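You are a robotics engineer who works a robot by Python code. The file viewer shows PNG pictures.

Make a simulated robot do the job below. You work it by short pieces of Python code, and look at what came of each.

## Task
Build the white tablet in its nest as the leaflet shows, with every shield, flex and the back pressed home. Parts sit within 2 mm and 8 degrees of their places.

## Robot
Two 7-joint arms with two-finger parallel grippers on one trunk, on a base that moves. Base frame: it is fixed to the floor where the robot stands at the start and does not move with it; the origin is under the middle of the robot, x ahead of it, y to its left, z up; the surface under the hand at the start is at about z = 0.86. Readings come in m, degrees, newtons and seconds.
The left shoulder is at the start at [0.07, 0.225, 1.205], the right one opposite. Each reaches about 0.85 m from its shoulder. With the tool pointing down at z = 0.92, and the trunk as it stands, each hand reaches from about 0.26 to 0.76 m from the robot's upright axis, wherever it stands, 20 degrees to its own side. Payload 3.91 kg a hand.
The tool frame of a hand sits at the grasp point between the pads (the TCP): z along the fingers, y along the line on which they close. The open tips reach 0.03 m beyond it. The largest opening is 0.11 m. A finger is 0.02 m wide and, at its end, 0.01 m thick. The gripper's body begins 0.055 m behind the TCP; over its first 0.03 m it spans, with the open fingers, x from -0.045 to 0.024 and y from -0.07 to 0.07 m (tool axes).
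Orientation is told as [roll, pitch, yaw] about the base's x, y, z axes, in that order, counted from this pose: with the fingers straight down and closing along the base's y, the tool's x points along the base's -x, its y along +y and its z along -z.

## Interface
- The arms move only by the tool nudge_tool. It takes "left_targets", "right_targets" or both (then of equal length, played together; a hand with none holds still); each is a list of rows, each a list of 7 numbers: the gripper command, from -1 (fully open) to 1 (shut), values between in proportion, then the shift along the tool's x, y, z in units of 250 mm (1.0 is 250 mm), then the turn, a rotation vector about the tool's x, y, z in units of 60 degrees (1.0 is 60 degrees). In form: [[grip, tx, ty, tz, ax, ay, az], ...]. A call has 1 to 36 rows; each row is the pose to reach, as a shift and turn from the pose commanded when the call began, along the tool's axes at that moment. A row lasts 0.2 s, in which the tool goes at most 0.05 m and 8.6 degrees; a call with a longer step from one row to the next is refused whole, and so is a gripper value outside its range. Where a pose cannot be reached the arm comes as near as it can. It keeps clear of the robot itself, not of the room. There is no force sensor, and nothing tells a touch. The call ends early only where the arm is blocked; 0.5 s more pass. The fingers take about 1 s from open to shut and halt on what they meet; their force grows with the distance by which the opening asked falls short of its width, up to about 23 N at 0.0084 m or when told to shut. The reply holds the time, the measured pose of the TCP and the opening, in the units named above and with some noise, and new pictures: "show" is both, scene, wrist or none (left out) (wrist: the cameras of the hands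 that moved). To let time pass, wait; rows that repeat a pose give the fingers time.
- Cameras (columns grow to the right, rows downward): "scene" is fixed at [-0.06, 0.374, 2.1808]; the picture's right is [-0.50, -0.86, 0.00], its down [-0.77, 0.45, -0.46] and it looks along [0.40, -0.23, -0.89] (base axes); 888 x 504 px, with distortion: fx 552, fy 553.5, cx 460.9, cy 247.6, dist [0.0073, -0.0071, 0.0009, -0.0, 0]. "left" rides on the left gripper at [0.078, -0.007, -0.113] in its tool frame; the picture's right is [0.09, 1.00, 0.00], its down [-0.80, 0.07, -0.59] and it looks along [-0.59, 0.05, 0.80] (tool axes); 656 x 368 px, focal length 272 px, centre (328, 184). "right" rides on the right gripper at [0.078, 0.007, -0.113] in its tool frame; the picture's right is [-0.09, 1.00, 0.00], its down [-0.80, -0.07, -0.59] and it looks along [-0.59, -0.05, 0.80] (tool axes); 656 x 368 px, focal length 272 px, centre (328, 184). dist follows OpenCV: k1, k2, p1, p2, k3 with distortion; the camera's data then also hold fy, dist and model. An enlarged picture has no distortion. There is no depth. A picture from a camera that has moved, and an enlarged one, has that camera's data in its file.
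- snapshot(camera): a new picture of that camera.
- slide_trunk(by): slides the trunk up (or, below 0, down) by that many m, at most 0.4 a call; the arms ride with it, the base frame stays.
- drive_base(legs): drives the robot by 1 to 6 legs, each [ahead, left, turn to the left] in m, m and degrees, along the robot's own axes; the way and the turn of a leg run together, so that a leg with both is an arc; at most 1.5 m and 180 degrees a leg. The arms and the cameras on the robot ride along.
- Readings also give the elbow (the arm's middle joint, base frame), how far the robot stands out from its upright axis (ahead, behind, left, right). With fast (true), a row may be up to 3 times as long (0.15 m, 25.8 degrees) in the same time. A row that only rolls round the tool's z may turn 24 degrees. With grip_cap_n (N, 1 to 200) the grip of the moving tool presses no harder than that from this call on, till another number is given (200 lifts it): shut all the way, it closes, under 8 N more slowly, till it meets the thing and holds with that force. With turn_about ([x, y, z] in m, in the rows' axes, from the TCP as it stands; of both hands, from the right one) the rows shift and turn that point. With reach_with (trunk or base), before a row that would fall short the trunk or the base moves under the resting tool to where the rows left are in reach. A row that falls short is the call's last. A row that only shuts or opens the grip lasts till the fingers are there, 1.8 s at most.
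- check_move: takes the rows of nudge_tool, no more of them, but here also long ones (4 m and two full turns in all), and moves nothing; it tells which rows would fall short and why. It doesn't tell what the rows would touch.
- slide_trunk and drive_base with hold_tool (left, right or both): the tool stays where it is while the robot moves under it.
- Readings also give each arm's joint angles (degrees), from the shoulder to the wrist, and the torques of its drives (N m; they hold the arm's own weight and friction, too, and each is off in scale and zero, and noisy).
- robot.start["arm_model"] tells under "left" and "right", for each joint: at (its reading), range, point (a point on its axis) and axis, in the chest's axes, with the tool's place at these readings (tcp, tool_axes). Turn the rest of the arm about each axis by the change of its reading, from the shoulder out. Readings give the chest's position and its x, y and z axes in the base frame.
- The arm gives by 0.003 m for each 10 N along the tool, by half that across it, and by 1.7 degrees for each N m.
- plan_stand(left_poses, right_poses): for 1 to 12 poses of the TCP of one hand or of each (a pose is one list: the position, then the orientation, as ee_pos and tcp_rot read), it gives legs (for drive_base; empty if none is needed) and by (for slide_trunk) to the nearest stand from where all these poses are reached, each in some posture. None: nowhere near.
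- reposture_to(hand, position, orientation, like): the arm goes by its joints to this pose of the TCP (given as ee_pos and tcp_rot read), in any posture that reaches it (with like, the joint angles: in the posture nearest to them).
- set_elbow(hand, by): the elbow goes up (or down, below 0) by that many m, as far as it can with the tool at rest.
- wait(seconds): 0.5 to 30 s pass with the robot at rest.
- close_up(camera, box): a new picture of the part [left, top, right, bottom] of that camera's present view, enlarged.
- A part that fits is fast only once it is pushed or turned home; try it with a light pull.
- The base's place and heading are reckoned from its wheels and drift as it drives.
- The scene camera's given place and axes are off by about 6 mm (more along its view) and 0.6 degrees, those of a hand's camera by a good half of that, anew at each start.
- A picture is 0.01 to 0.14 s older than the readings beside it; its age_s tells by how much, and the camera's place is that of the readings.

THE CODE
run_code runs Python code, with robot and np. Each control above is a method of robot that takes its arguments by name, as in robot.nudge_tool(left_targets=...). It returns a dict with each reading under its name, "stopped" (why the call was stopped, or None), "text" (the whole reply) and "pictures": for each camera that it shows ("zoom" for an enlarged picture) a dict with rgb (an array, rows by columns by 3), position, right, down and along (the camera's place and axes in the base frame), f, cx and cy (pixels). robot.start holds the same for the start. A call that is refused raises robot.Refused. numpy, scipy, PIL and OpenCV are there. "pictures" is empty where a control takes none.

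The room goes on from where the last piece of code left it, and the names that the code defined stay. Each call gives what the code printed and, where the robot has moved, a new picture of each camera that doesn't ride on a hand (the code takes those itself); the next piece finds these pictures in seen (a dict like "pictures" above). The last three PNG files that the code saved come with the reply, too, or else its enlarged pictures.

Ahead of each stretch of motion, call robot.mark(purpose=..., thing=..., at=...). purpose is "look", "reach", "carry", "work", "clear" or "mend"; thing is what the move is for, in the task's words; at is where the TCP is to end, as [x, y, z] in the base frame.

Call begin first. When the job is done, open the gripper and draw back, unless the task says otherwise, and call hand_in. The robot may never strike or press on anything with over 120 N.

Request:
begin()

```text
The code runs in /workdir/runs/start0.
clock: 0.0
left_ee_pos: [0.3365, 0.3858, 1.1455]
left_tcp_rot: [-0.2, 0.0, 0.1]
left_finger_gap: 0.1101
left_joint angles: [14.0, 132.0, 3.1, 121.6, -81.7, 44.3, 120.9]
left_joint torques: [7.69, 6.17, 5.43, -8.8, 0.06, 0.06, 0.03]
left_elbow: [0.042, 0.4483, 1.4034]
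right_ee_pos: [0.4427, 0.0198, 1.1511]
right_tcp_rot: [-0.2, 0.0, 0.0]
right_finger_gap: 0.1101
right_joint angles: [153.4, 0.4, -129.6, 95.7, -43.5, 59.5, -172.1]
right_joint torques: [12.6, 5.32, 2.99, -6.97, -0.1, 0.09, 0.08]
right_elbow: [0.2174, -0.2119, 1.4649]
trunk travel left (down, up): [-0.7, 0.24]
robot x, y, heading: [0.0003, 0.0012, -0.0]
stands out: [0.488, 0.265, 0.53, 0.29]
chest position: [0.0034, 0.003, 1.2056]
chest axes: [[1.0, 0.0, -0.0029], [0.0, 1.0, -0.0018], [0.0029, 0.0018, 1.0]]
at 0 s; pictures: scene
```

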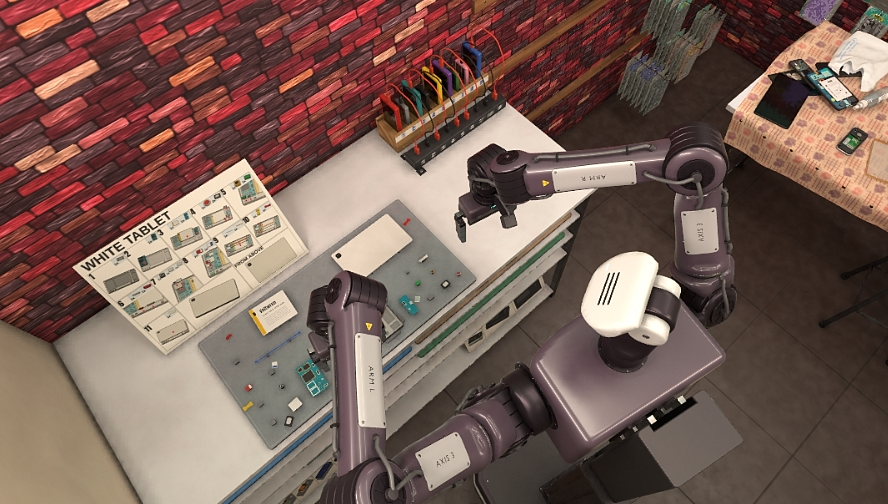

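```python
from PIL import Image
import cv2
print(robot.start.keys())
print(robot.start['text'])
def sv(p,name): Image.fromarray(p['rgb']).save(name)
r=robot.close_up(camera='scene',box=[65,150,315,360]); print(r['text']); z=r['pictures']['zoom']; print({k:(v if k!='rgb' else v.shape) for k,v in z.items()}); sv(z,'a.png')
r=robot.snapshot(camera='left'); sv(r['pictures']['left'],'b.png')
r=robot.snapshot(camera='right'); sv(r['pictures']['right'],'c.png')
```

```text
dict_keys(['stopped', 'text', 'clock', 'left_ee_pos', 'left_tcp_rot', 'left_finger_gap', 'left_joint angles', 'left_joint torques', 'left_elbow', 'right_ee_pos', 'right_tcp_rot', 'right_finger_gap', 'right_joint angles', 'right_joint torques', 'right_elbow', 'trunk travel left (down, up)', 'robot x, y, heading', 'stands out', 'chest position', 'chest axes', 'pictures', 'arm_model'])
clock: 0.0
left_ee_pos: [0.3365, 0.3858, 1.1455]
left_tcp_rot: [-0.2, 0.0, 0.1]
left_finger_gap: 0.1101
left_joint angles: [14.0, 132.0, 3.1, 121.6, -81.7, 44.3, 120.9]
left_joint torques: [7.69, 6.17, 5.43, -8.8, 0.06, 0.06, 0.03]
left_elbow: [0.042, 0.4483, 1.4034]
right_ee_pos: [0.4427, 0.0198, 1.1511]
right_tcp_rot: [-0.2, 0.0, 0.0]
right_finger_gap: 0.1101
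right_joint angles: [153.4, 0.4, -129.6, 95.7, -43.5, 59.5, -172.1]
right_joint torques: [12.6, 5.32, 2.99, -6.97, -0.1, 0.09, 0.08]
right_elbow: [0.2174, -0.2119, 1.4649]
trunk travel left (down, up): [-0.7, 0.24]
robot x, y, heading: [0.0003, 0.0012, -0.0]
stands out: [0.488, 0.265, 0.53, 0.29]
chest position: [0.0034, 0.003, 1.2056]
chest axes: [[1.0, 0.0, -0.0029], [0.0, 1.0, -0.0018], [0.0029, 0.0018, 1.0]]
2.41 times; it has an f, cx and cy of its own
{'position': array([-0.06  ,  0.374 ,  2.1808]), 'right': array([-0.5047, -0.8633,  0.    ]), 'down': array([-0.7666,  0.4482, -0.4599]), 'along': array([ 0.3971, -0.2321, -0.888 ]), 'f': 1330.4, 'cx': 1095.8, 'cy': 234.8, 'age_s': 0.081, 'rgb': (505, 888, 3)}
at 0 s; pictures: a.png, b.png, c.png
```

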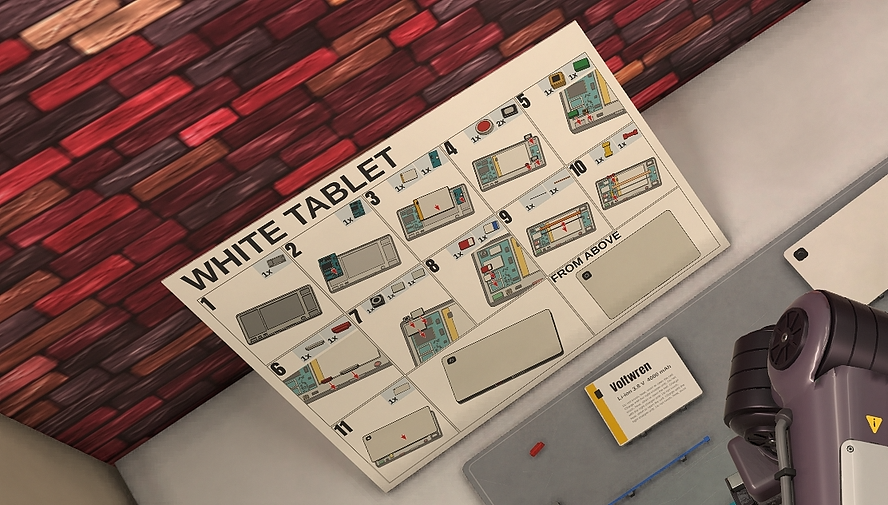

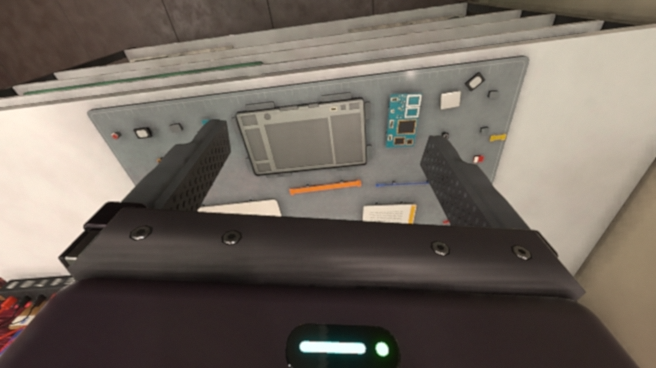

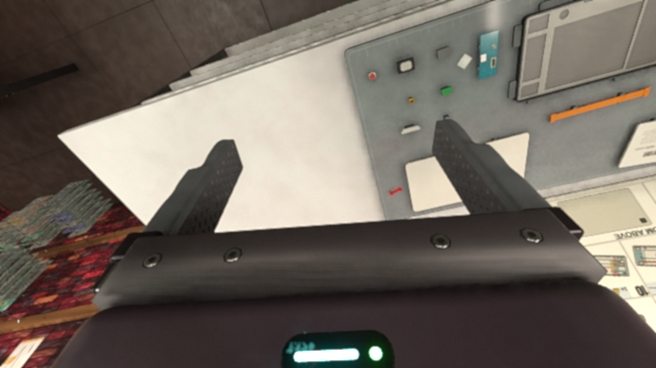

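```python
def zoom(cam,box,name=None):
    r=robot.close_up(camera=cam,box=box); z=r['pictures']['zoom']
    if name: sv(z,name)
    return z
def proj(p,X):
    X=np.atleast_2d(np.array(X,float))-p['position']
    x=X@p['right'];y=X@p['down'];z=X@p['along']
    x=x/z;y=y/z
    if p.get('dist') is not None:
        k1,k2,p1,p2,k3=p['dist'];r2=x*x+y*y;d=1+k1*r2+k2*r2**2+k3*r2**3
        x,y=x*d+2*p1*x*y+p2*(r2+2*x*x),y*d+p1*(r2+2*y*y)+2*p2*x*y
    return np.c_[p['f']*x+p['cx'],p.get('fy',p['f'])*y+p['cy']]
def ray(p,u,v):
    x=(u-p['cx'])/p['f'];y=(v-p['cy'])/p.get('fy',p['f'])
    if p.get('dist') is not None:
        K=np.array([[p['f'],0,p['cx']],[0,p.get('fy',p['f']),p['cy']],[0,0,1]])
        x,y=cv2.undistortPoints(np.array([[[u,v]]],float),K,np.array(p['dist']))[0,0]
    d=x*np.array(p['right'])+y*np.array(p['down'])+np.array(p['along'])
    return d/np.linalg.norm(d)
def hit(p,u,v,z):
    d=ray(p,u,v);o=np.array(p['position']);return o+d*(z-o[2])/d[2]
Z1=zoom('scene',[70,215,218,299],'a.png')
Z2=zoom('scene',[165,155,313,239],'b.png')
Z3=zoom('scene',[100,270,248,354],'c.png')
print(Z1['f'],Z1['rgb'].shape)
```

```text
3319.9 (505, 888, 3)
at 0 s; pictures: a.png, b.png, c.png
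```

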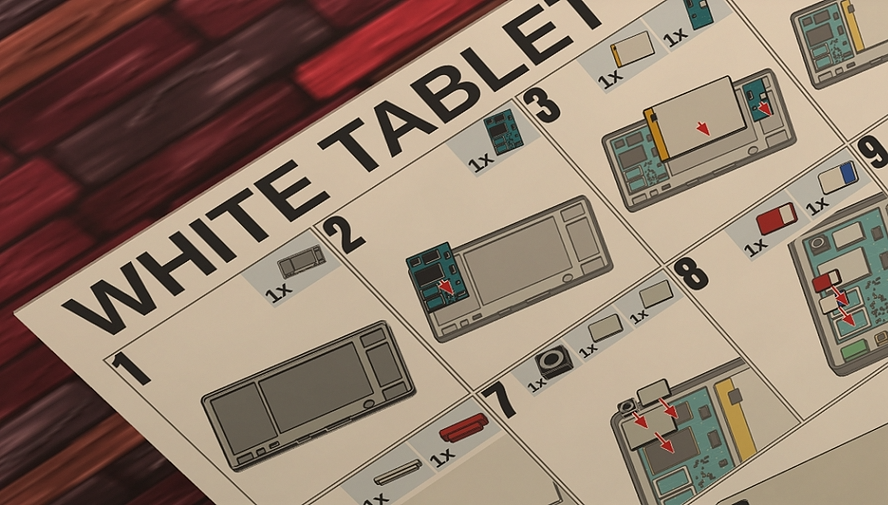

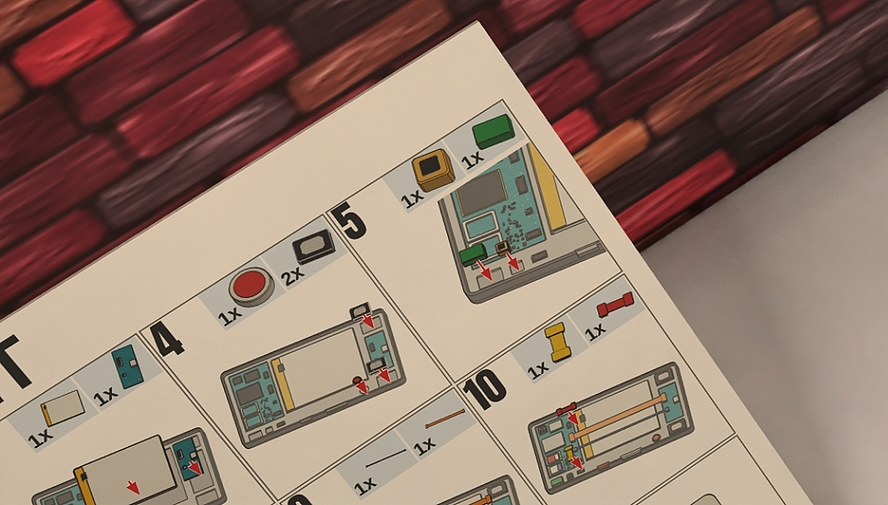

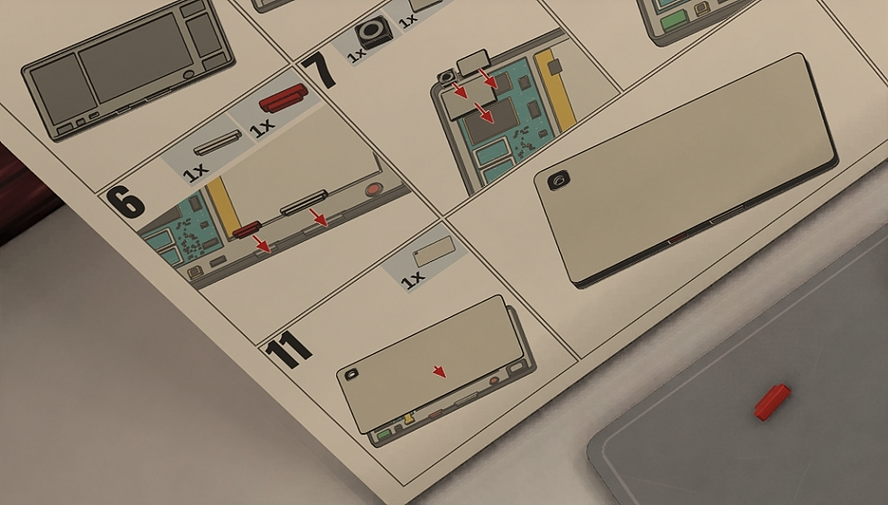

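```python
Z4=zoom('scene',[165,210,313,294])
Z5=zoom('scene',[120,225,268,309])
Z6=zoom('scene',[120,185,268,269])
Z7=zoom('scene',[165,245,313,329])
Z8=zoom('scene',[70,255,218,339])
zs=[Z1,Z2,Z3,Z4,Z5,Z6,Z7,Z8]
cor=np.array([(161,281),(577,20),(730,243),(386,491)],np.float32)
n=np.c_[(cor[:,0]-1095.8)/1330.4,(cor[:,1]-234.8)/1330.4].astype(np.float32)
W,H=2400,1500
Hm=cv2.getPerspectiveTransform(np.float32([[0,0],[W,0],[W,H],[0,H]]),n)
acc=np.zeros((H,W,3));wt=np.zeros((H,W,1))
for z in zs:
    K=np.array([[z['f'],0,z['cx']],[0,z['f'],z['cy']],[0,0,1]])
    M=K@Hm
    im=cv2.warpPerspective(z['rgb'],M,(W,H),flags=cv2.INTER_CUBIC|cv2.WARP_INVERSE_MAP)
    m=np.zeros(z['rgb'].shape[:2],np.float32);m[3:-3,3:-3]=1
    m=cv2.warpPerspective(m,M,(W,H),flags=cv2.INTER_NEAREST|cv2.WARP_INVERSE_MAP)[...,None]
    acc+=im*m;wt+=m
leaf=(acc/np.maximum(wt,1e-6)).clip(0,255).astype(np.uint8)
leaf=(leaf*1.25).clip(0,255).astype(np.uint8)
Image.fromarray(leaf).save('leaf.png')
Image.fromarray(leaf[150:1050,:1450]).save('a.png')
Image.fromarray(leaf[150:1050,950:]).save('b.png')
Image.fromarray(leaf[950:,:]).save('c.png')
```

```text
at 0 s; pictures: a.png, b.png
```

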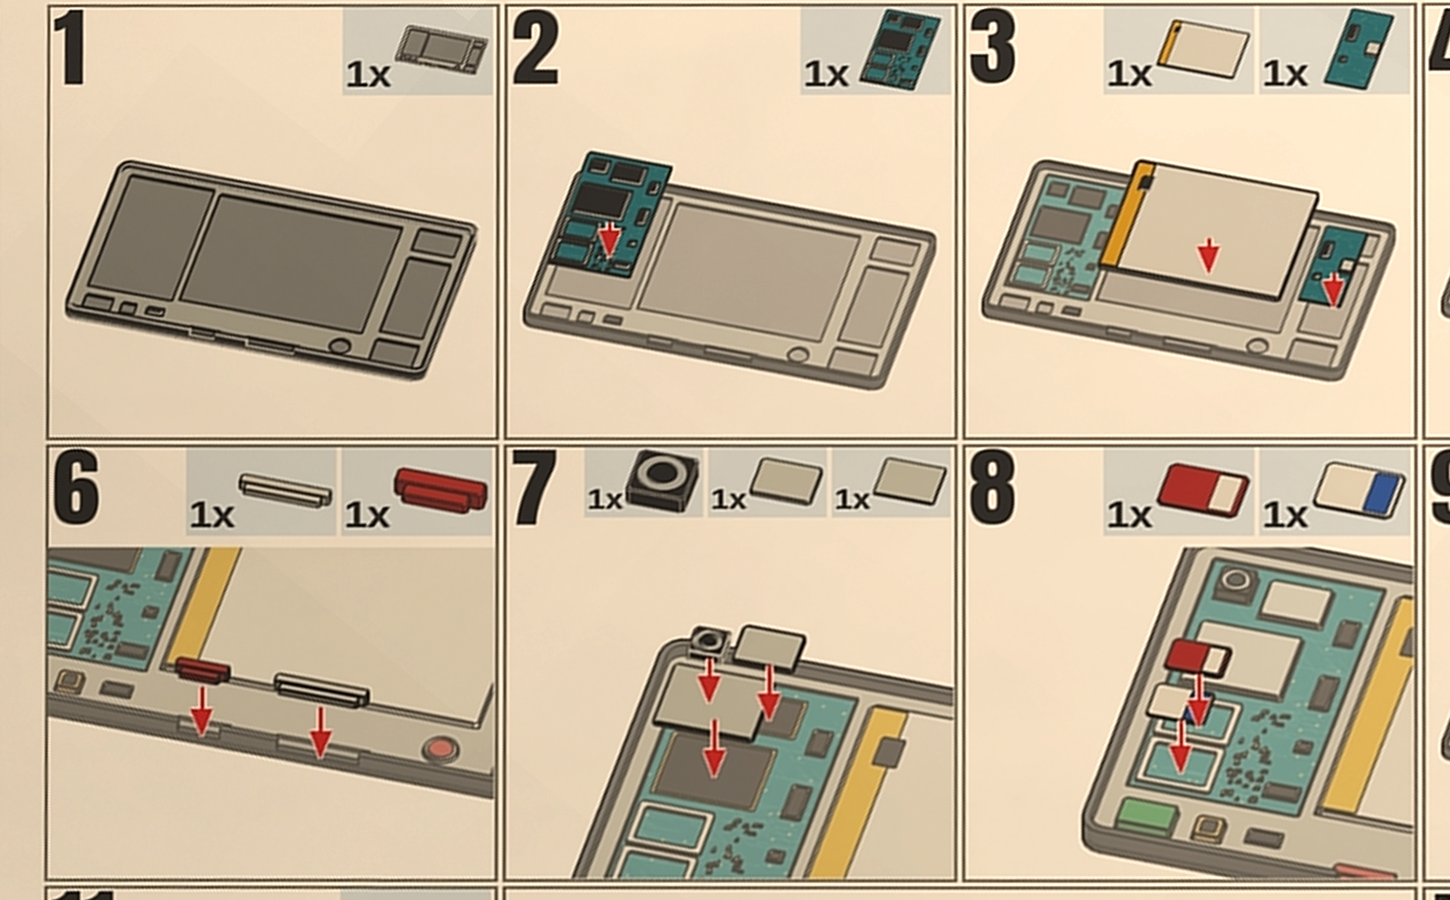

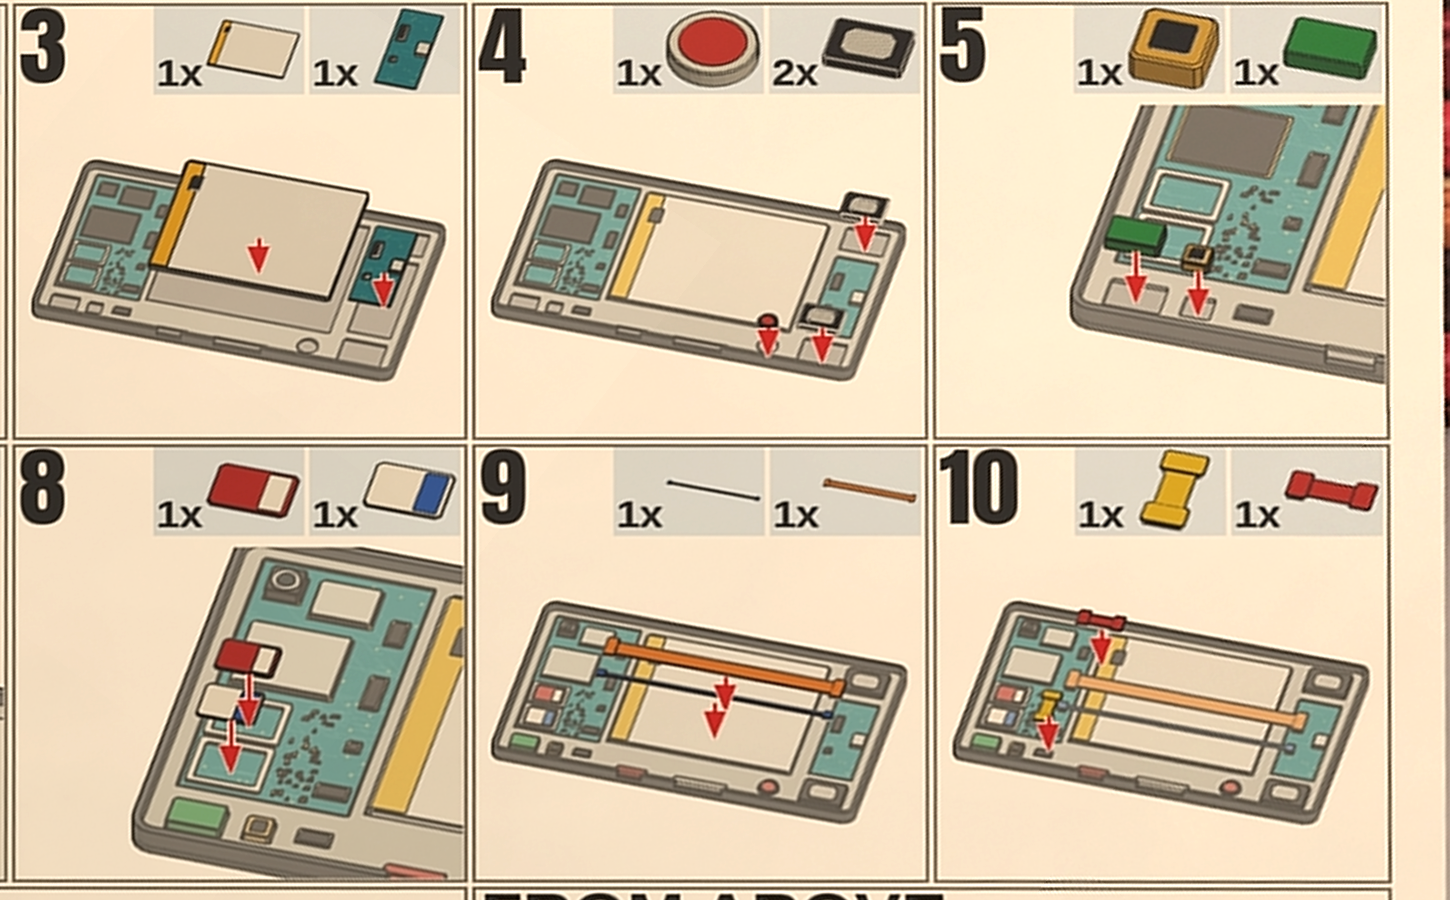

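View /workdir/runs/start0/c.png

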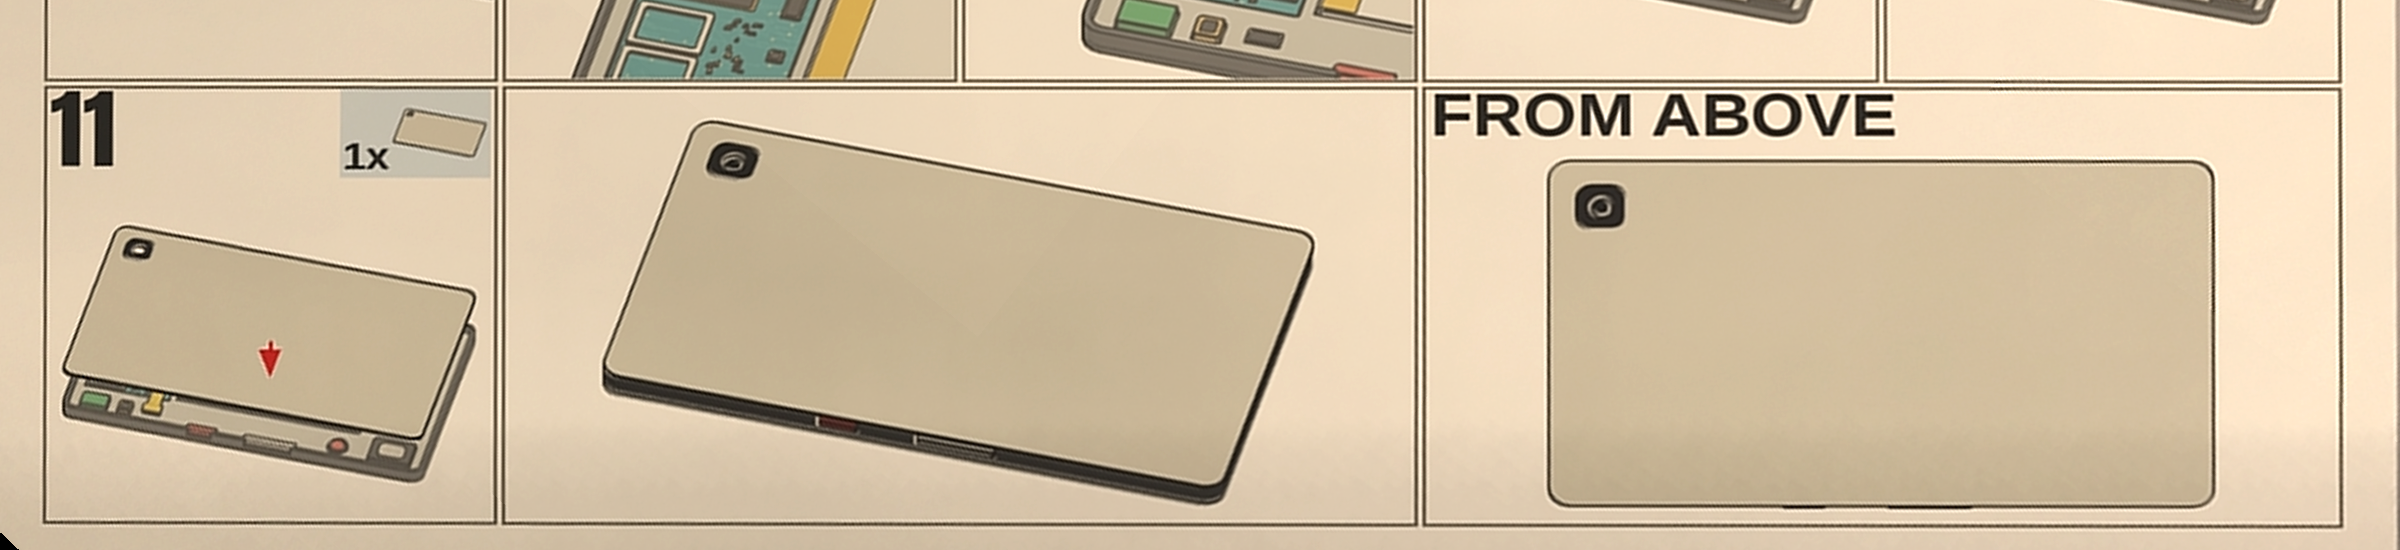

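```python
S1=zoom('scene',[195,310,343,394],'a.png')
S2=zoom('scene',[215,360,363,444],'b.png')
S3=zoom('scene',[345,250,493,334],'c.png')
S4=zoom('scene',[310,195,458,279])
S5=zoom('scene',[210,275,358,359])
```

```text
at 0 s; pictures: a.png, b.png, c.png
```

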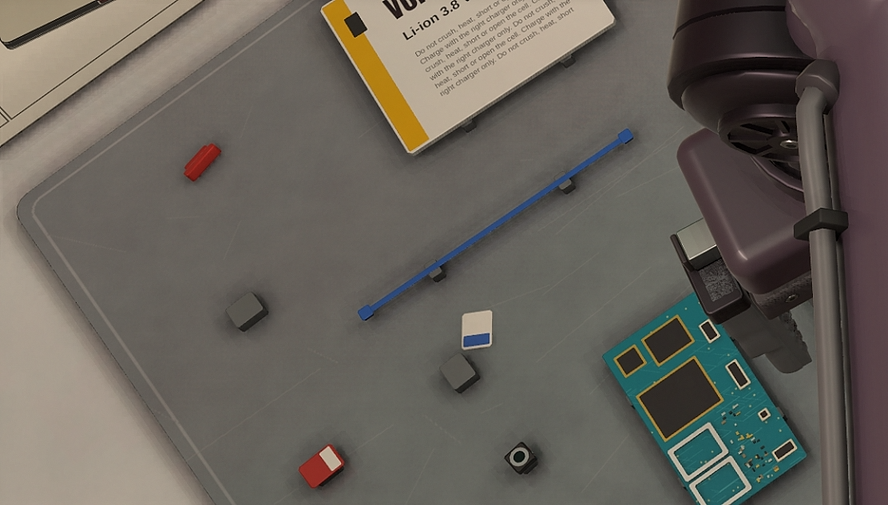

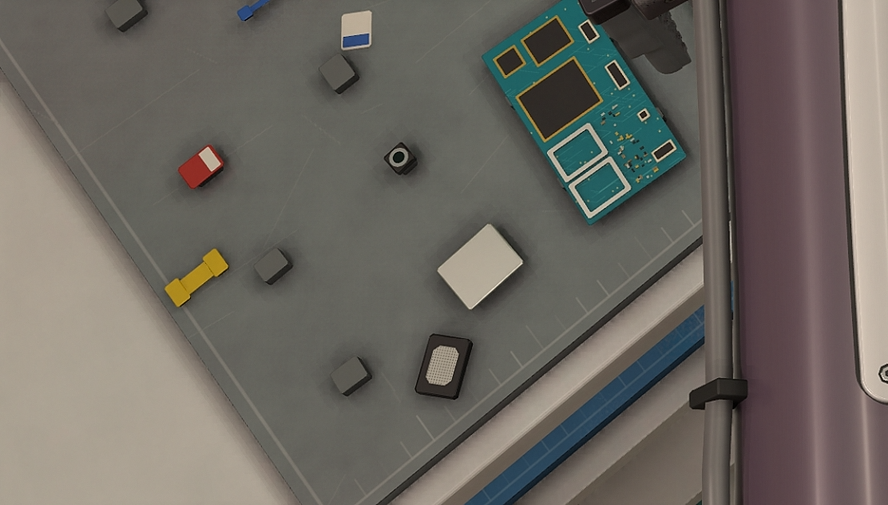

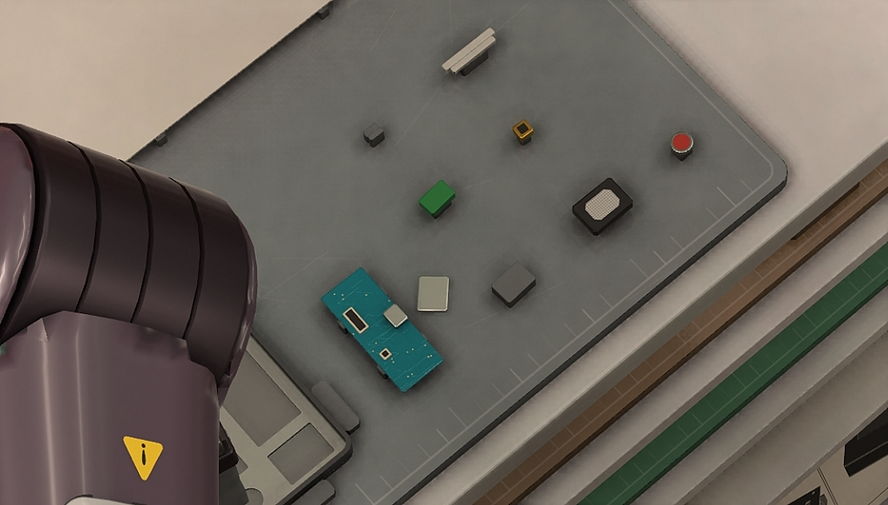

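```python
sv(S4,'a.png')
L1=zoom('left',[225,85,385,185],'b.png')
R1=zoom('right',[360,20,520,120],'c.png')
print({k:(v if k!='rgb' else v.shape) for k,v in L1.items()})
import json
print(json.dumps(robot.start['arm_model'],default=lambda o:np.array(o).tolist())[:3000])
```

```text
{'position': array([0.2572, 0.3802, 1.2591]), 'right': array([-0.0897,  0.996 , -0.0017]), 'down': array([0.8014, 0.0732, 0.5937]), 'along': array([ 0.5914,  0.0518, -0.8047]), 'f': 999.0, 'cx': 412.6, 'cy': 364.3, 'age_s': 0.094, 'rgb': (368, 656, 3)}
{"left": {"at": [14.0, 131.99, 3.09, 121.58, -81.69, 44.35, 120.88], "range": [[-66.0, 170.0], [-23.0, 147.0], [-147.0, 147.0], [2.0, 144.0], [-84.0, 84.0], [-115.0, 115.0], [-172.0, 172.0]], "point": [[0.0665, 0.1528, 0.0007], [0.0665, 0.2228, 0.0008], [0.0518, 0.2896, 0.0593], [0.0366, 0.4447, 0.2014], [0.301, 0.3374, 0.1872], [0.3281, 0.3825, 0.1338], [0.3284, 0.3826, 0.0788]], "axis": [[0.0, -1.0, -0.0018], [0.9696, -0.0004, 0.2447], [0.1637, -0.7421, -0.65], [0.2339, 0.6693, -0.7052], [-0.3624, -0.6131, -0.702], [-0.8589, 0.5121, -0.0038], [-0.0054, -0.0016, 1.0]], "slides": [false, false, false, false, false, false, false], "tcp": [0.3291, 0.3828, -0.0562], "tool_axes": [[-1.0, -0.0013, -0.0054], [-0.0014, 1.0, 0.0016], [0.0054, 0.0016, -1.0]]}, "right": {"at": [153.45, 0.42, -129.57, 95.69, -43.49, 59.47, -172.13], "range": [[-66.0, 170.0], [-23.0, 147.0], [-147.0, 147.0], [2.0, 144.0], [-84.0, 84.0], [-115.0, 115.0], [-172.0, 172.0]], "point": [[0.0665, -0.1572, 0.0001], [0.0665, -0.2272, 0.0], [0.1065, -0.228, 0.0806], [0.2113, -0.2145, 0.2632], [0.3713, 0.0059, 0.1767], [0.4355, 0.0148, 0.139], [0.4358, 0.015, 0.084]], "axis": [[0.0, -1.0, -0.0018], [0.8958, 0.0008, -0.4444], [0.4444, -0.009, 0.8958], [-0.6884, 0.6364, 0.3479], [0.499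, 0.0674, 0.864], [-0.1371, 0.9906, 0.0019], [0.0049, 0.0026, -1.0]], "slides": [false, false, false, false, false, false, false], "tcp": [0.4364, 0.0153, -0.051], "tool_axes": [[-1.0, -0.0001, -0.0049], [-0.0001, 1.0, 0.0026], [0.0049, 0.0026, -1.0]]}}
at 0 s; pictures: a.png, b.png, c.png
```

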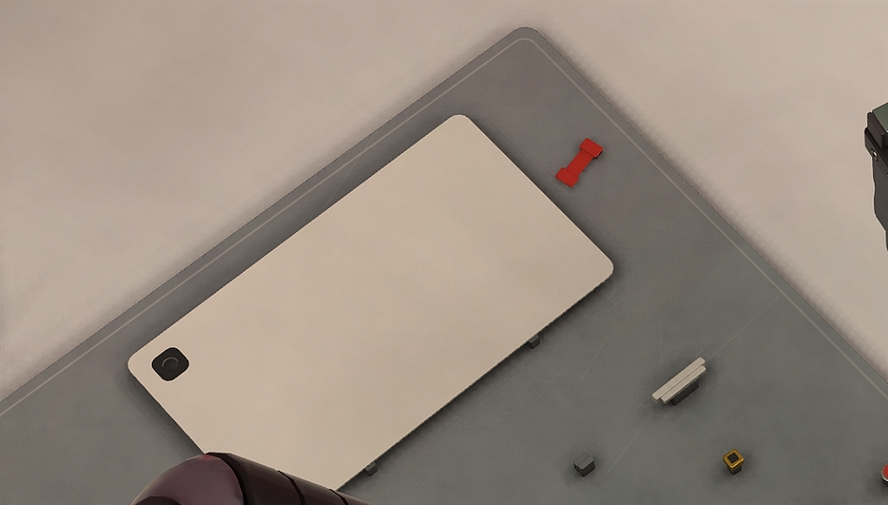

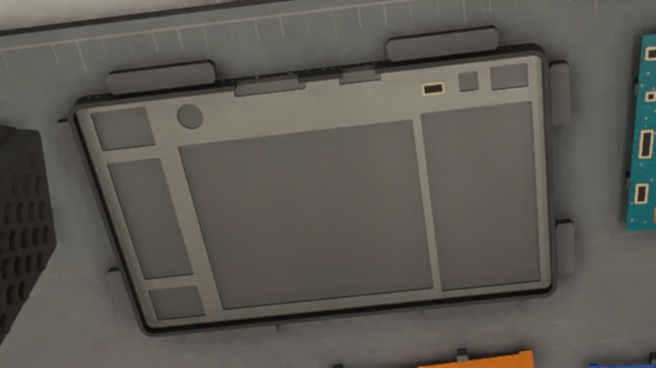

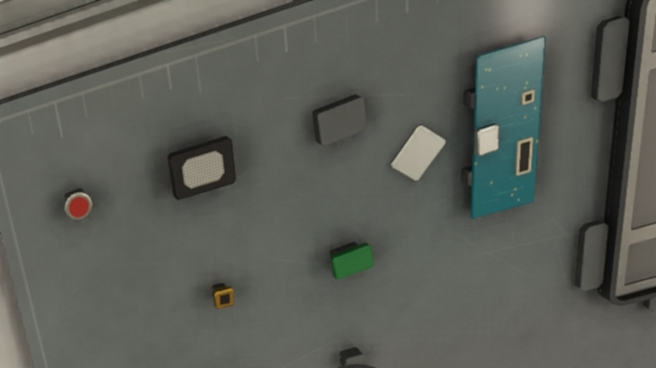

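```python
from PIL import ImageDraw
def ortho(pics,x0,x1,y0,y1,z,res):
    # image up=+x, left=+y
    xs=np.arange(x1,x0,-res);ys=np.arange(y1,y0,-res)
    Xg,Yg=np.meshgrid(xs,ys,indexing='ij')
    P=np.c_[Xg.ravel(),Yg.ravel(),np.full(Xg.size,z)]
    acc=np.zeros(Xg.shape+(3,),np.float32);wt=np.zeros(Xg.shape+(1,),np.float32)
    for p in pics:
        uv=proj(p,P).reshape(Xg.shape+(2,)).astype(np.float32)-0.5
        h,w=p['rgb'].shape[:2]
        im=cv2.remap(p['rgb'],uv[...,0],uv[...,1],cv2.INTER_CUBIC)
        m=np.minimum(np.minimum(uv[...,0],w-1-uv[...,0]),np.minimum(uv[...,1],h-1-uv[...,1])).clip(0,30)[...,None]
        acc+=im*m;wt+=m
    return (acc/np.maximum(wt,1e-6)).clip(0,255).astype(np.uint8)
def grid(im,x0,x1,y0,y1,res,step=0.05,lines=True):
    I=Image.fromarray(im);d=ImageDraw.Draw(I,'RGBA')
    for x in np.arange(np.ceil(x0/step)*step,x1,step):
        v=(x1-x)/res; d.line([(0,v),(I.width if lines else 12,v)],fill=(255,255,0,90)); d.text((2,v),'%.3f'%x,fill=(255,255,0))
    for y in np.arange(np.ceil(y0/step)*step,y1,step):
        u=(y1-y)/res; d.line([(u,0),(u,I.height if lines else 12)],fill=(255,255,0,90)); d.text((u+2,2),'%.3f'%y,fill=(255,255,0))
    return I
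def tiles(cam,box,tw=None):
    W,H=(888,504) if cam=='scene' else (656,368)
    if tw is None: tw=W/6
    th=tw*H/W
    l,t,r,b=box
    nx=max(1,int(np.ceil((r-l-tw)/(tw*0.9)))+1);ny=max(1,int(np.ceil((b-t-th)/(th*0.88)))+1)
    out=[]
    for cy in (np.linspace(t+th/2,b-th/2,ny) if ny>1 else [(t+b)/2]):
        for cx in (np.linspace(l+tw/2,r-tw/2,nx) if nx>1 else [(l+r)/2]):
            cx=np.clip(cx,tw/2,W-tw/2);cy=np.clip(cy,th/2,H-th/2)
            out.append(zoom(cam,[int(cx-tw/2),int(cy-th/2),int(cx+tw/2),int(cy+th/2)]))
    return out
SC0=tiles('scene',[190,195,485,455])
LC0=tiles('left',[80,50,540,230])
RC0=tiles('right',[340,0,656,230])
box=(0.25,0.70,-0.05,0.75)
for nm,pc in (('a',SC0),('b',LC0),('c',RC0)):
    grid(ortho(pc,*box,0.86,0.0005),*box,0.0005).save(nm+'.png')
print(len(SC0),len(LC0),len(RC0))
```

```text
12 20 20
at 0 s; pictures: a.png, b.png, c.png
```

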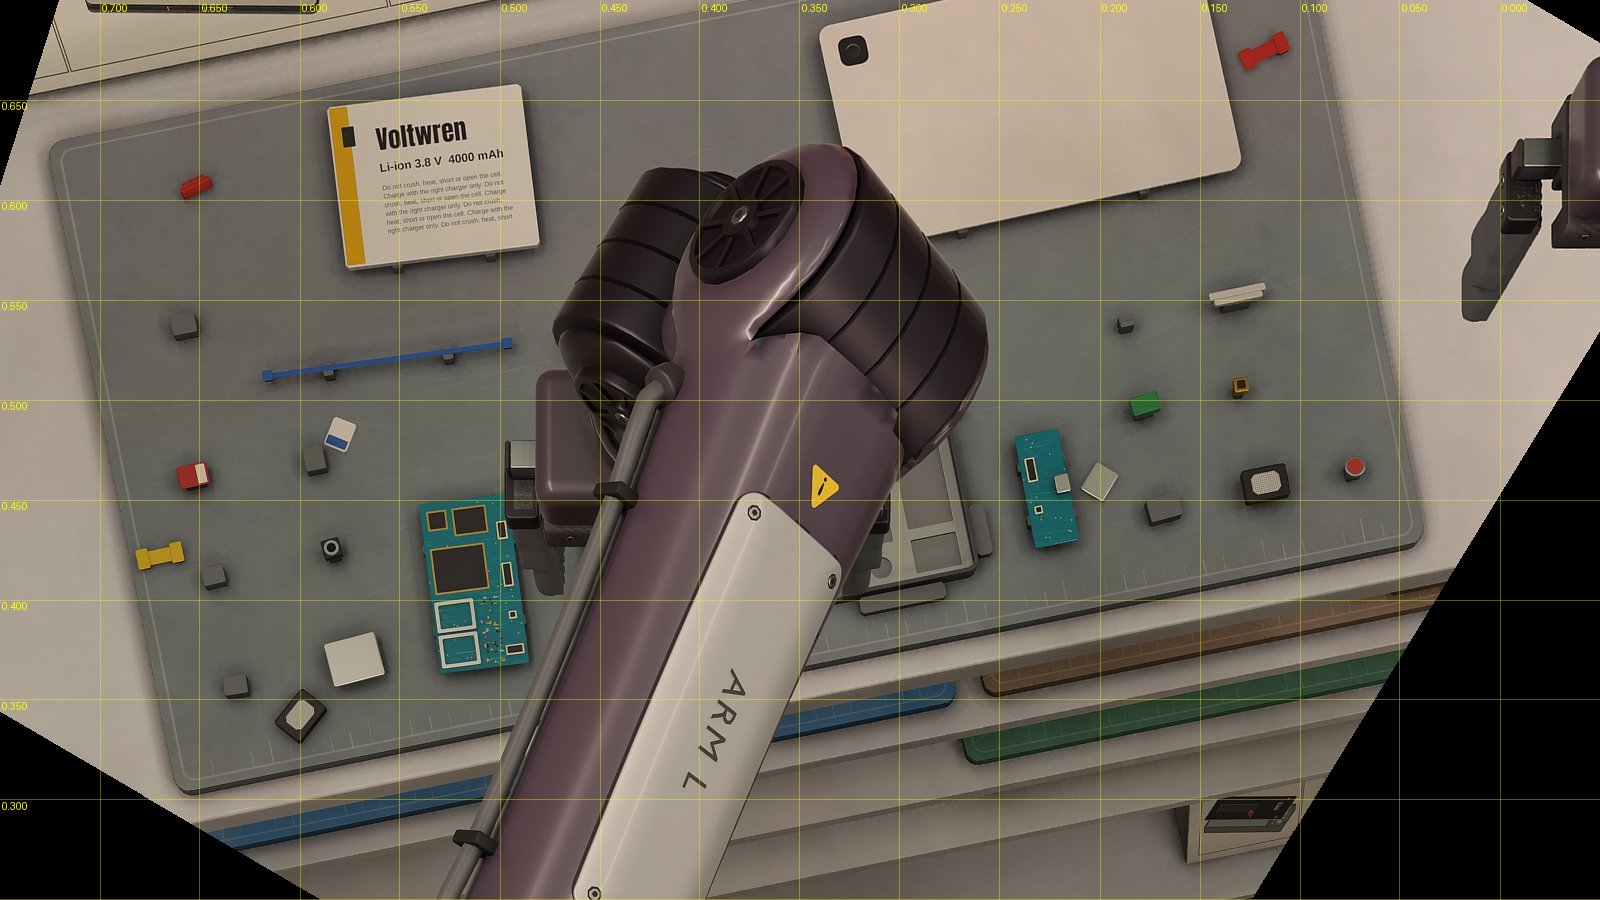

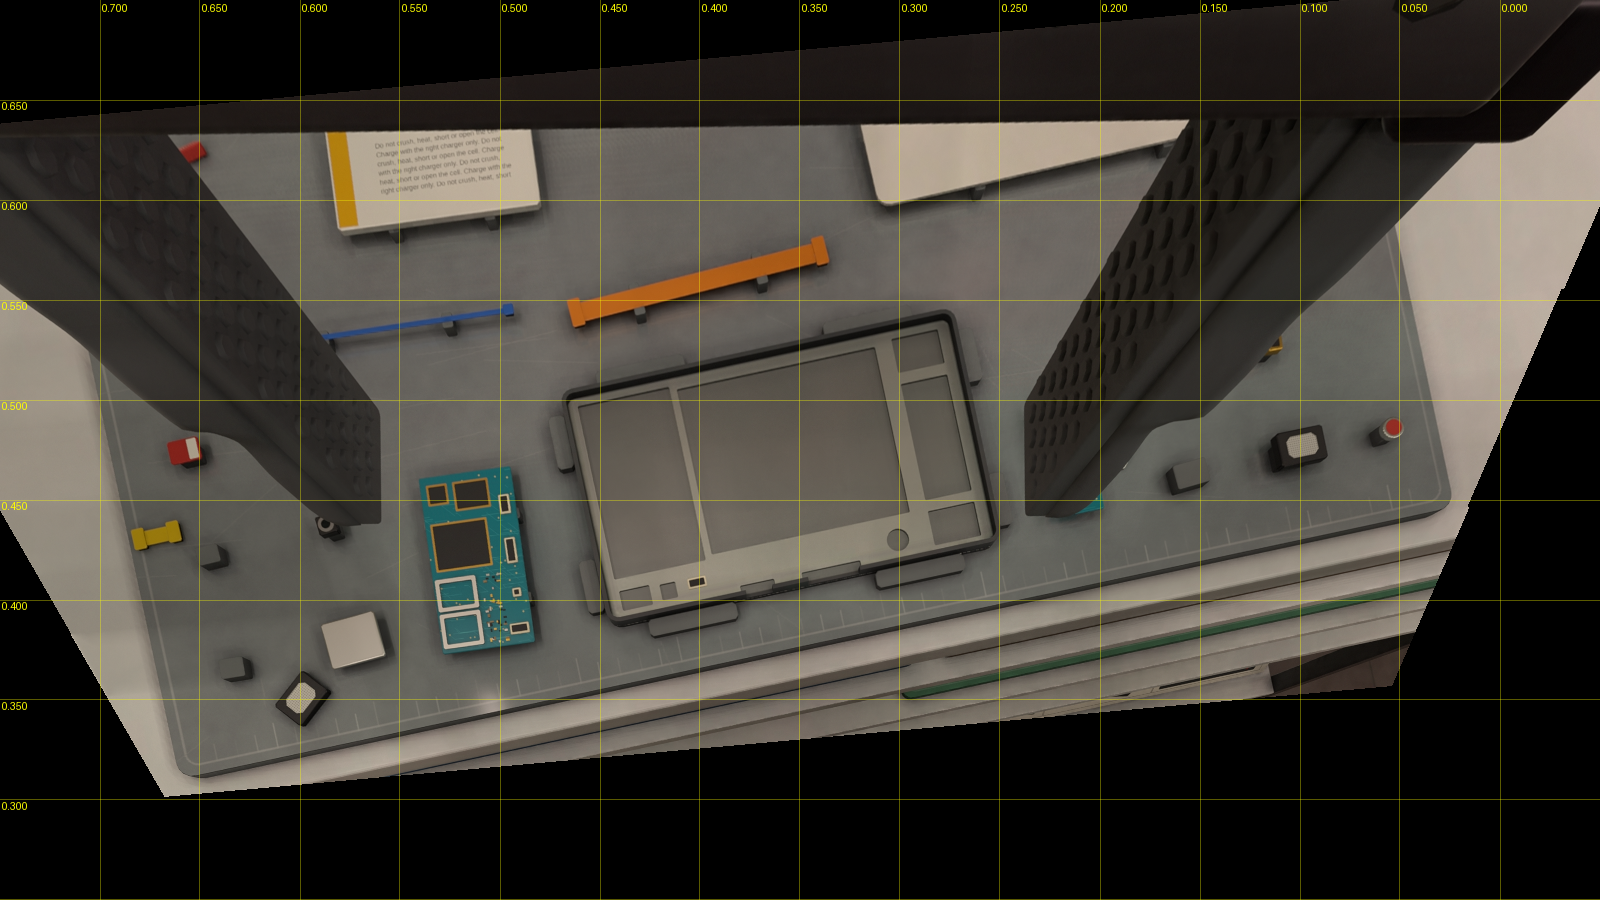

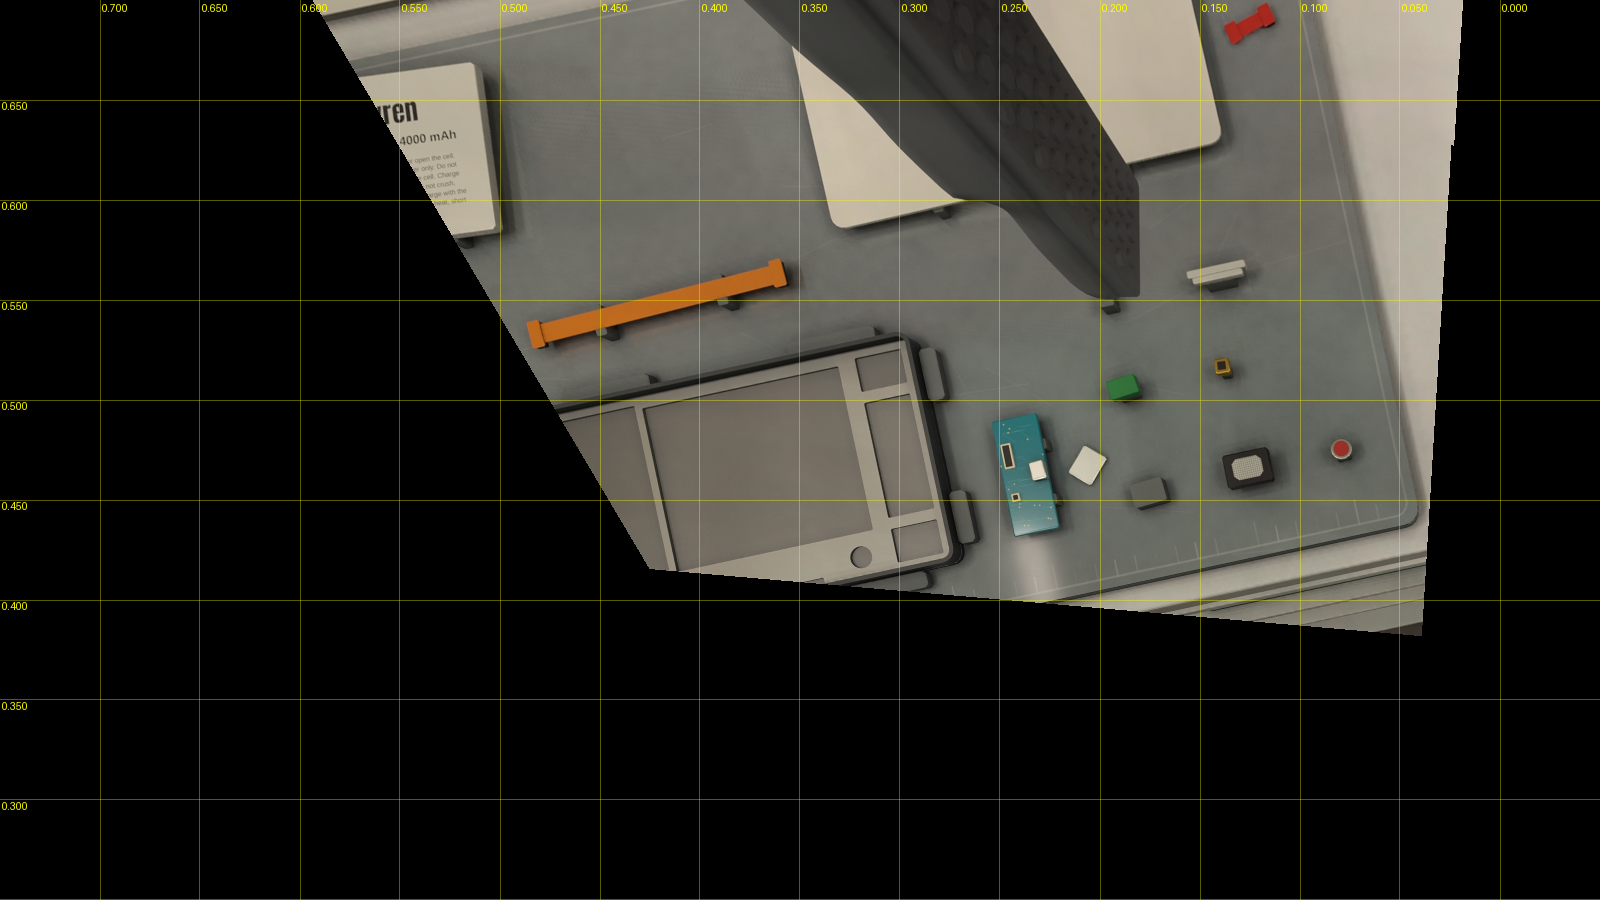

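```python
from scipy.spatial.transform import Rotation as Rot
R0=np.diag([-1.,1,-1])
def Rof(rpy): return Rot.from_euler('xyz',rpy,degrees=True).as_matrix()@R0
def rpyof(R): return Rot.from_matrix(R@R0).as_euler('xyz',degrees=True)
print([ (np.array(p['position']).round(4).tolist(),np.array(p['along']).round(4).tolist()) for p in LC0[:5]])
r=robot.snapshot(camera='left'); print(r.keys(), r['text'])
st=robot.start
def row(p0,R0_,p,R,g):
    return [float(g)]+list(R0_.T@(np.array(p)-p0)/0.25)+list(Rot.from_matrix(R0_.T@R).as_rotvec(degrees=True)/60)
p0=np.array(st['left_ee_pos']);Rs=Rof(st['left_tcp_rot'])
tests={'redkey':([0.61,0.652,0.895],25),'redkey90':([0.61,0.652,0.895],115),'redkey-90':([0.61,0.652,0.895],-65),'batt':([0.61,0.535,0.905],8),'batt90':([0.61,0.535,0.905],98),'batt-90':([0.61,0.535,0.905],-82),
'nest':([0.455,0.36,0.9],12),'nest90':([0.455,0.36,0.9],102),'nest-90':([0.455,0.36,0.9],-78),'back90':([0.65,0.235,0.91],102),'back-90':([0.65,0.235,0.91],-78),'redflex':([0.675,0.12,0.895],25),'motor':([0.47,0.075,0.9],12)}
for k,(p,y) in tests.items():
    r=robot.check_move(left_targets=[row(p0,Rs,p,Rof([0,0,y]),-1)]); print(k,r['text'])
r=robot.plan_stand(left_poses=[list(p)+[0,0,y] for k,(p,y) in tests.items() if k!='nest'][:12]); print(r)
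```

```text
[([0.2572, 0.3802, 1.2591], [0.5914, 0.0518, -0.8047]), ([0.2572, 0.3802, 1.2591], [0.5914, 0.0518, -0.8047]), ([0.2572, 0.3802, 1.2591], [0.5914, 0.0518, -0.8047]), ([0.2572, 0.3802, 1.2591], [0.5914, 0.0518, -0.8047]), ([0.2572, 0.3802, 1.2591], [0.5914, 0.0518, -0.8047])]
dict_keys(['stopped', 'text', 'taken', 'pictures']) taken
redkey left hand would fall short: row 1 (row 1: joint 1 at its end (1 is at the shoulder); short by 0.085 m and 4.0 degrees; no clear posture reaches the last pose from here; it does with the base 0.071 m ahead and 0.071 to the left; it does with the tool turned by [13.0, -27.0, 0.0] degrees about the base axes; with reach_with the robot looks for a place from which the rows are in reach)
redkey90 left hand would fall short: row 1 (row 1: joint 1, 7 at its end (1 is at the shoulder); short by 0.124 m and 31.0 degrees; no clear posture reaches the last pose from here; it does with the base 0.071 m ahead and 0.071 to the left; it does with the tool turned by [13.0, -27.0, 0.0] degrees about the base axes; with reach_with the robot looks for a place from which the rows are in reach)
redkey-90 left hand would fall short: row 1 (row 1: joint 1 at its end (1 is at the shoulder); short by 0.085 m and 13.0 degrees; no clear posture reaches the last pose from here; it does with the base 0.071 m ahead and 0.071 to the left; it does with the tool turned by [13.0, -27.0, 0.0] degrees about the base axes; with reach_with the robot looks for a place from which the rows are in reach)
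batt left hand would fall short: row 1 (row 1: joint 1, 2 at its end (1 is at the shoulder); short by 0.033 m and 1.0 degrees; another posture of the arm reaches the last pose; with reach_with the robot looks for a place from which the rows are in reach)
batt90 left hand would fall short: row 1 (row 1: joint 1, 7 at its end (1 is at the shoulder); short by 0.087 m and 21.0 degrees; another posture of the arm reaches the last pose; with reach_with the robot looks for a place from which the rows are in reach)
batt-90 left hand would fall short: row 1 (row 1: joint 1, 2 at its end (1 is at the shoulder); short by 0.032 m and 6.0 degrees; another posture of the arm reaches the last pose; with reach_with the robot looks for a place from which the rows are in reach)
nest every row is in reach
nest90 left hand would fall short: row 1 (row 1: joint 5, 7 at its end (1 is at the shoulder); short by 0.15 m and 56.0 degrees; another posture of the arm reaches the last pose; with reach_with the robot looks for a place from which the rows are in reach)
nest-90 every row is in reach
back90 left hand would fall short: row 1 (row 1: joint 5, 7 at its end (1 is at the shoulder); short by 0.245 m and 60.0 degrees; another posture of the arm reaches the last pose; with reach_with the robot looks for a place from which the rows are in reach)
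back-90 left hand would fall short: row 1 (row 1: joint 1, 2 at its end (1 is at the shoulder); short by 0.095 m and 18.0 degrees; another posture of the arm reaches the last pose; with reach_with the robot looks for a place from which the rows are in reach)
redflex left hand would fall short: row 1 (row 1: joint 1, 2 at its end (1 is at the shoulder); short by 0.182 m and 9.0 degrees; another posture of the arm reaches the last pose; with reach_with the robot looks for a place from which the rows are in reach)
motor left hand would fall short: row 1 (row 1: joint 1, 2, 7 at its end (1 is at the shoulder); short by 0.086 m and 2.0 degrees; the last pose is in reach with the trunk moved by 0.05 m; with reach_with the robot looks for a place from which the rows are in reach)
{'stopped': None, 'text': 'legs: [[0.15, 0.075, 0.0], [0.0, 0.0, -15.0]]\nby: 0.1', 'legs': [[0.15, 0.075, 0.0], [0.0, 0.0, -15.0]], 'by': 0.1, 'pictures': {}}
at 0 s; pictures: scene
```

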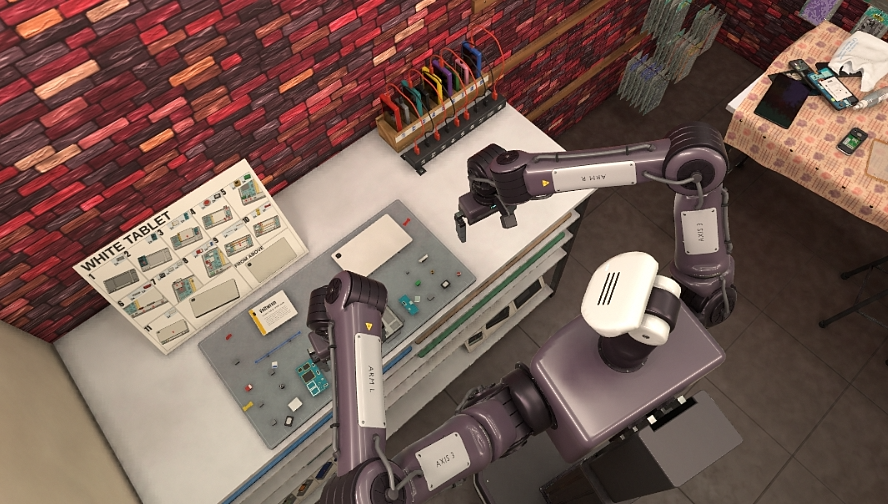

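```python
from scipy.optimize import least_squares
AM=robot.start['arm_model']
def fk(hand,q,full=False):
    m=AM[hand];R=np.eye(3);t=np.zeros(3);pts=[]
    for i in range(7):
        a=np.array(m['axis'][i]);a=a/np.linalg.norm(a);p=np.array(m['point'][i])
        pts.append((R@p+t,R@a))
        Ri=Rot.from_rotvec(a*np.radians(q[i]-m['at'][i])).as_matrix()
        t=R@(p-Ri@p)+t;R=R@Ri
    P=R@np.array(m['tcp'])+t;Rt=R@np.array(m['tool_axes']).T
    return (P,Rt,pts) if full else (P,Rt)
def ik(hand,P,Rt,q0,wm=0.02,it=60):
    rg=np.array(AM[hand]['range']);q=np.array(q0,float);mid=rg.mean(1);hw=(rg[:,1]-rg[:,0])/2
    for k in range(it):
        p,R,pts=fk(hand,q,True)
        e=np.r_[P-p,0.3*Rot.from_matrix(Rt@R.T).as_rotvec()]
        J=np.array([np.r_[np.cross(a,p-o),0.3*a] for o,a in pts]).T
        Ji=J.T@np.linalg.inv(J@J.T+1e-4*np.eye(6))
        u=(q-mid)/hw
        g=-np.sign(u)*np.abs(u)**7*0.15*(k<it-8)
        dq=Ji@e+(np.eye(7)-Ji@J)@g
        s=np.abs(dq).max()
        if s>0.3:dq*=0.3/s
        q=np.clip(q+np.degrees(dq),rg[:,0],rg[:,1])
    p,R=fk(hand,q)
    return q,np.linalg.norm(P-p)+0.3*Rot.from_matrix(Rt@R.T).magnitude(),np.minimum(q-rg[:,0],rg[:,1]-q)
def tochest(p,yaw,base,trunk=0):
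    Rb=Rot.from_euler('z',base[2],degrees=True).as_matrix()
    return Rb.T@(np.array(p)-[base[0],base[1],0])-[0,0,1.2056+trunk],Rb.T@Rof([0,0,yaw])
rng=np.random.default_rng(0)
for hand,p,base in (('left',[0.455,0.36,0.9],[0.0,0.33,12]),('right',[0.455,0.36,0.9],[0.0,0.33,12])):
  for yaw in (12,-78,102):
    P,Rt=tochest(p,yaw,base)
    rg=np.array(AM[hand]['range'])
    out=[]
    for s in range(12):
        q0=AM[hand]['at'] if s==0 else rng.uniform(rg[:,0],rg[:,1])
        q,e,m=ik(hand,P,Rt,q0)
        if e<0.002 or s==0: print(hand,yaw,s,q.round(0),round(e,4),m.min().round(0),fk(hand,q,True)[2][3][0].round(2))
```

```text
left 12 0 [-66. 147.  70.  98. -68.   9. 172.] 0.3449 0.0 [0.31 0.37 0.1 ]
left 12 7 [ 120.  -13. -136.   88.  -38.   31. -167.] 0.0 5.0 [0.32 0.14 0.13]
left 12 8 [ 120.  -13. -136.   88.  -38.   31. -167.] 0.0 5.0 [0.32 0.14 0.13]
left -78 0 [-66. 147.  66.  98. -63.  12.  93.] 0.3727 0.0 [0.31 0.37 0.1 ]
left -78 8 [ 103.   -3. -115.   82.  -66.   17.   86.] 0.0 18.0 [0.36 0.19 0.06]
left 102 0 [-66. 147.  81.  96. -84.  -0. 172.] 0.6801 0.0 [0.31 0.37 0.11]
right 12 0 [ 127.    1. -147.  105.  -29.   25. -172.] 0.0047 0.0 [ 0.32 -0.22  0.17]
right 12 5 [  98.   22. -108.   98.  -74.    5.  165.] 0.0 7.0 [ 0.35 -0.32  0.03]
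right 12 9 [  98.   22. -108.   98.  -75.    5.  165.] 0.0 7.0 [ 0.35 -0.32  0.03]
right 12 10 [  98.   22. -108.   98.  -75.    5.  165.] 0.0 7.0 [ 0.35 -0.32  0.03]
right -78 0 [ 105.   20. -117.  100.  -67.   10. -101.] 0.0 17.0 [ 0.35 -0.31  0.07]
right -78 1 [ 108.   18. -121.  100.  -62.   13.  -99.] 0.0 22.0 [ 0.35 -0.3   0.08]
right -78 8 [ 105.   20. -117.  100.  -67.   10. -101.] 0.0 17.0 [ 0.35 -0.31  0.07]
right 102 0 [ 157.  -23. -147.  108.   43.   42. -172.] 0.4964 0.0 [ 0.19 -0.1   0.24]
at 0 s; pictures: none, as the robot has not moved
```

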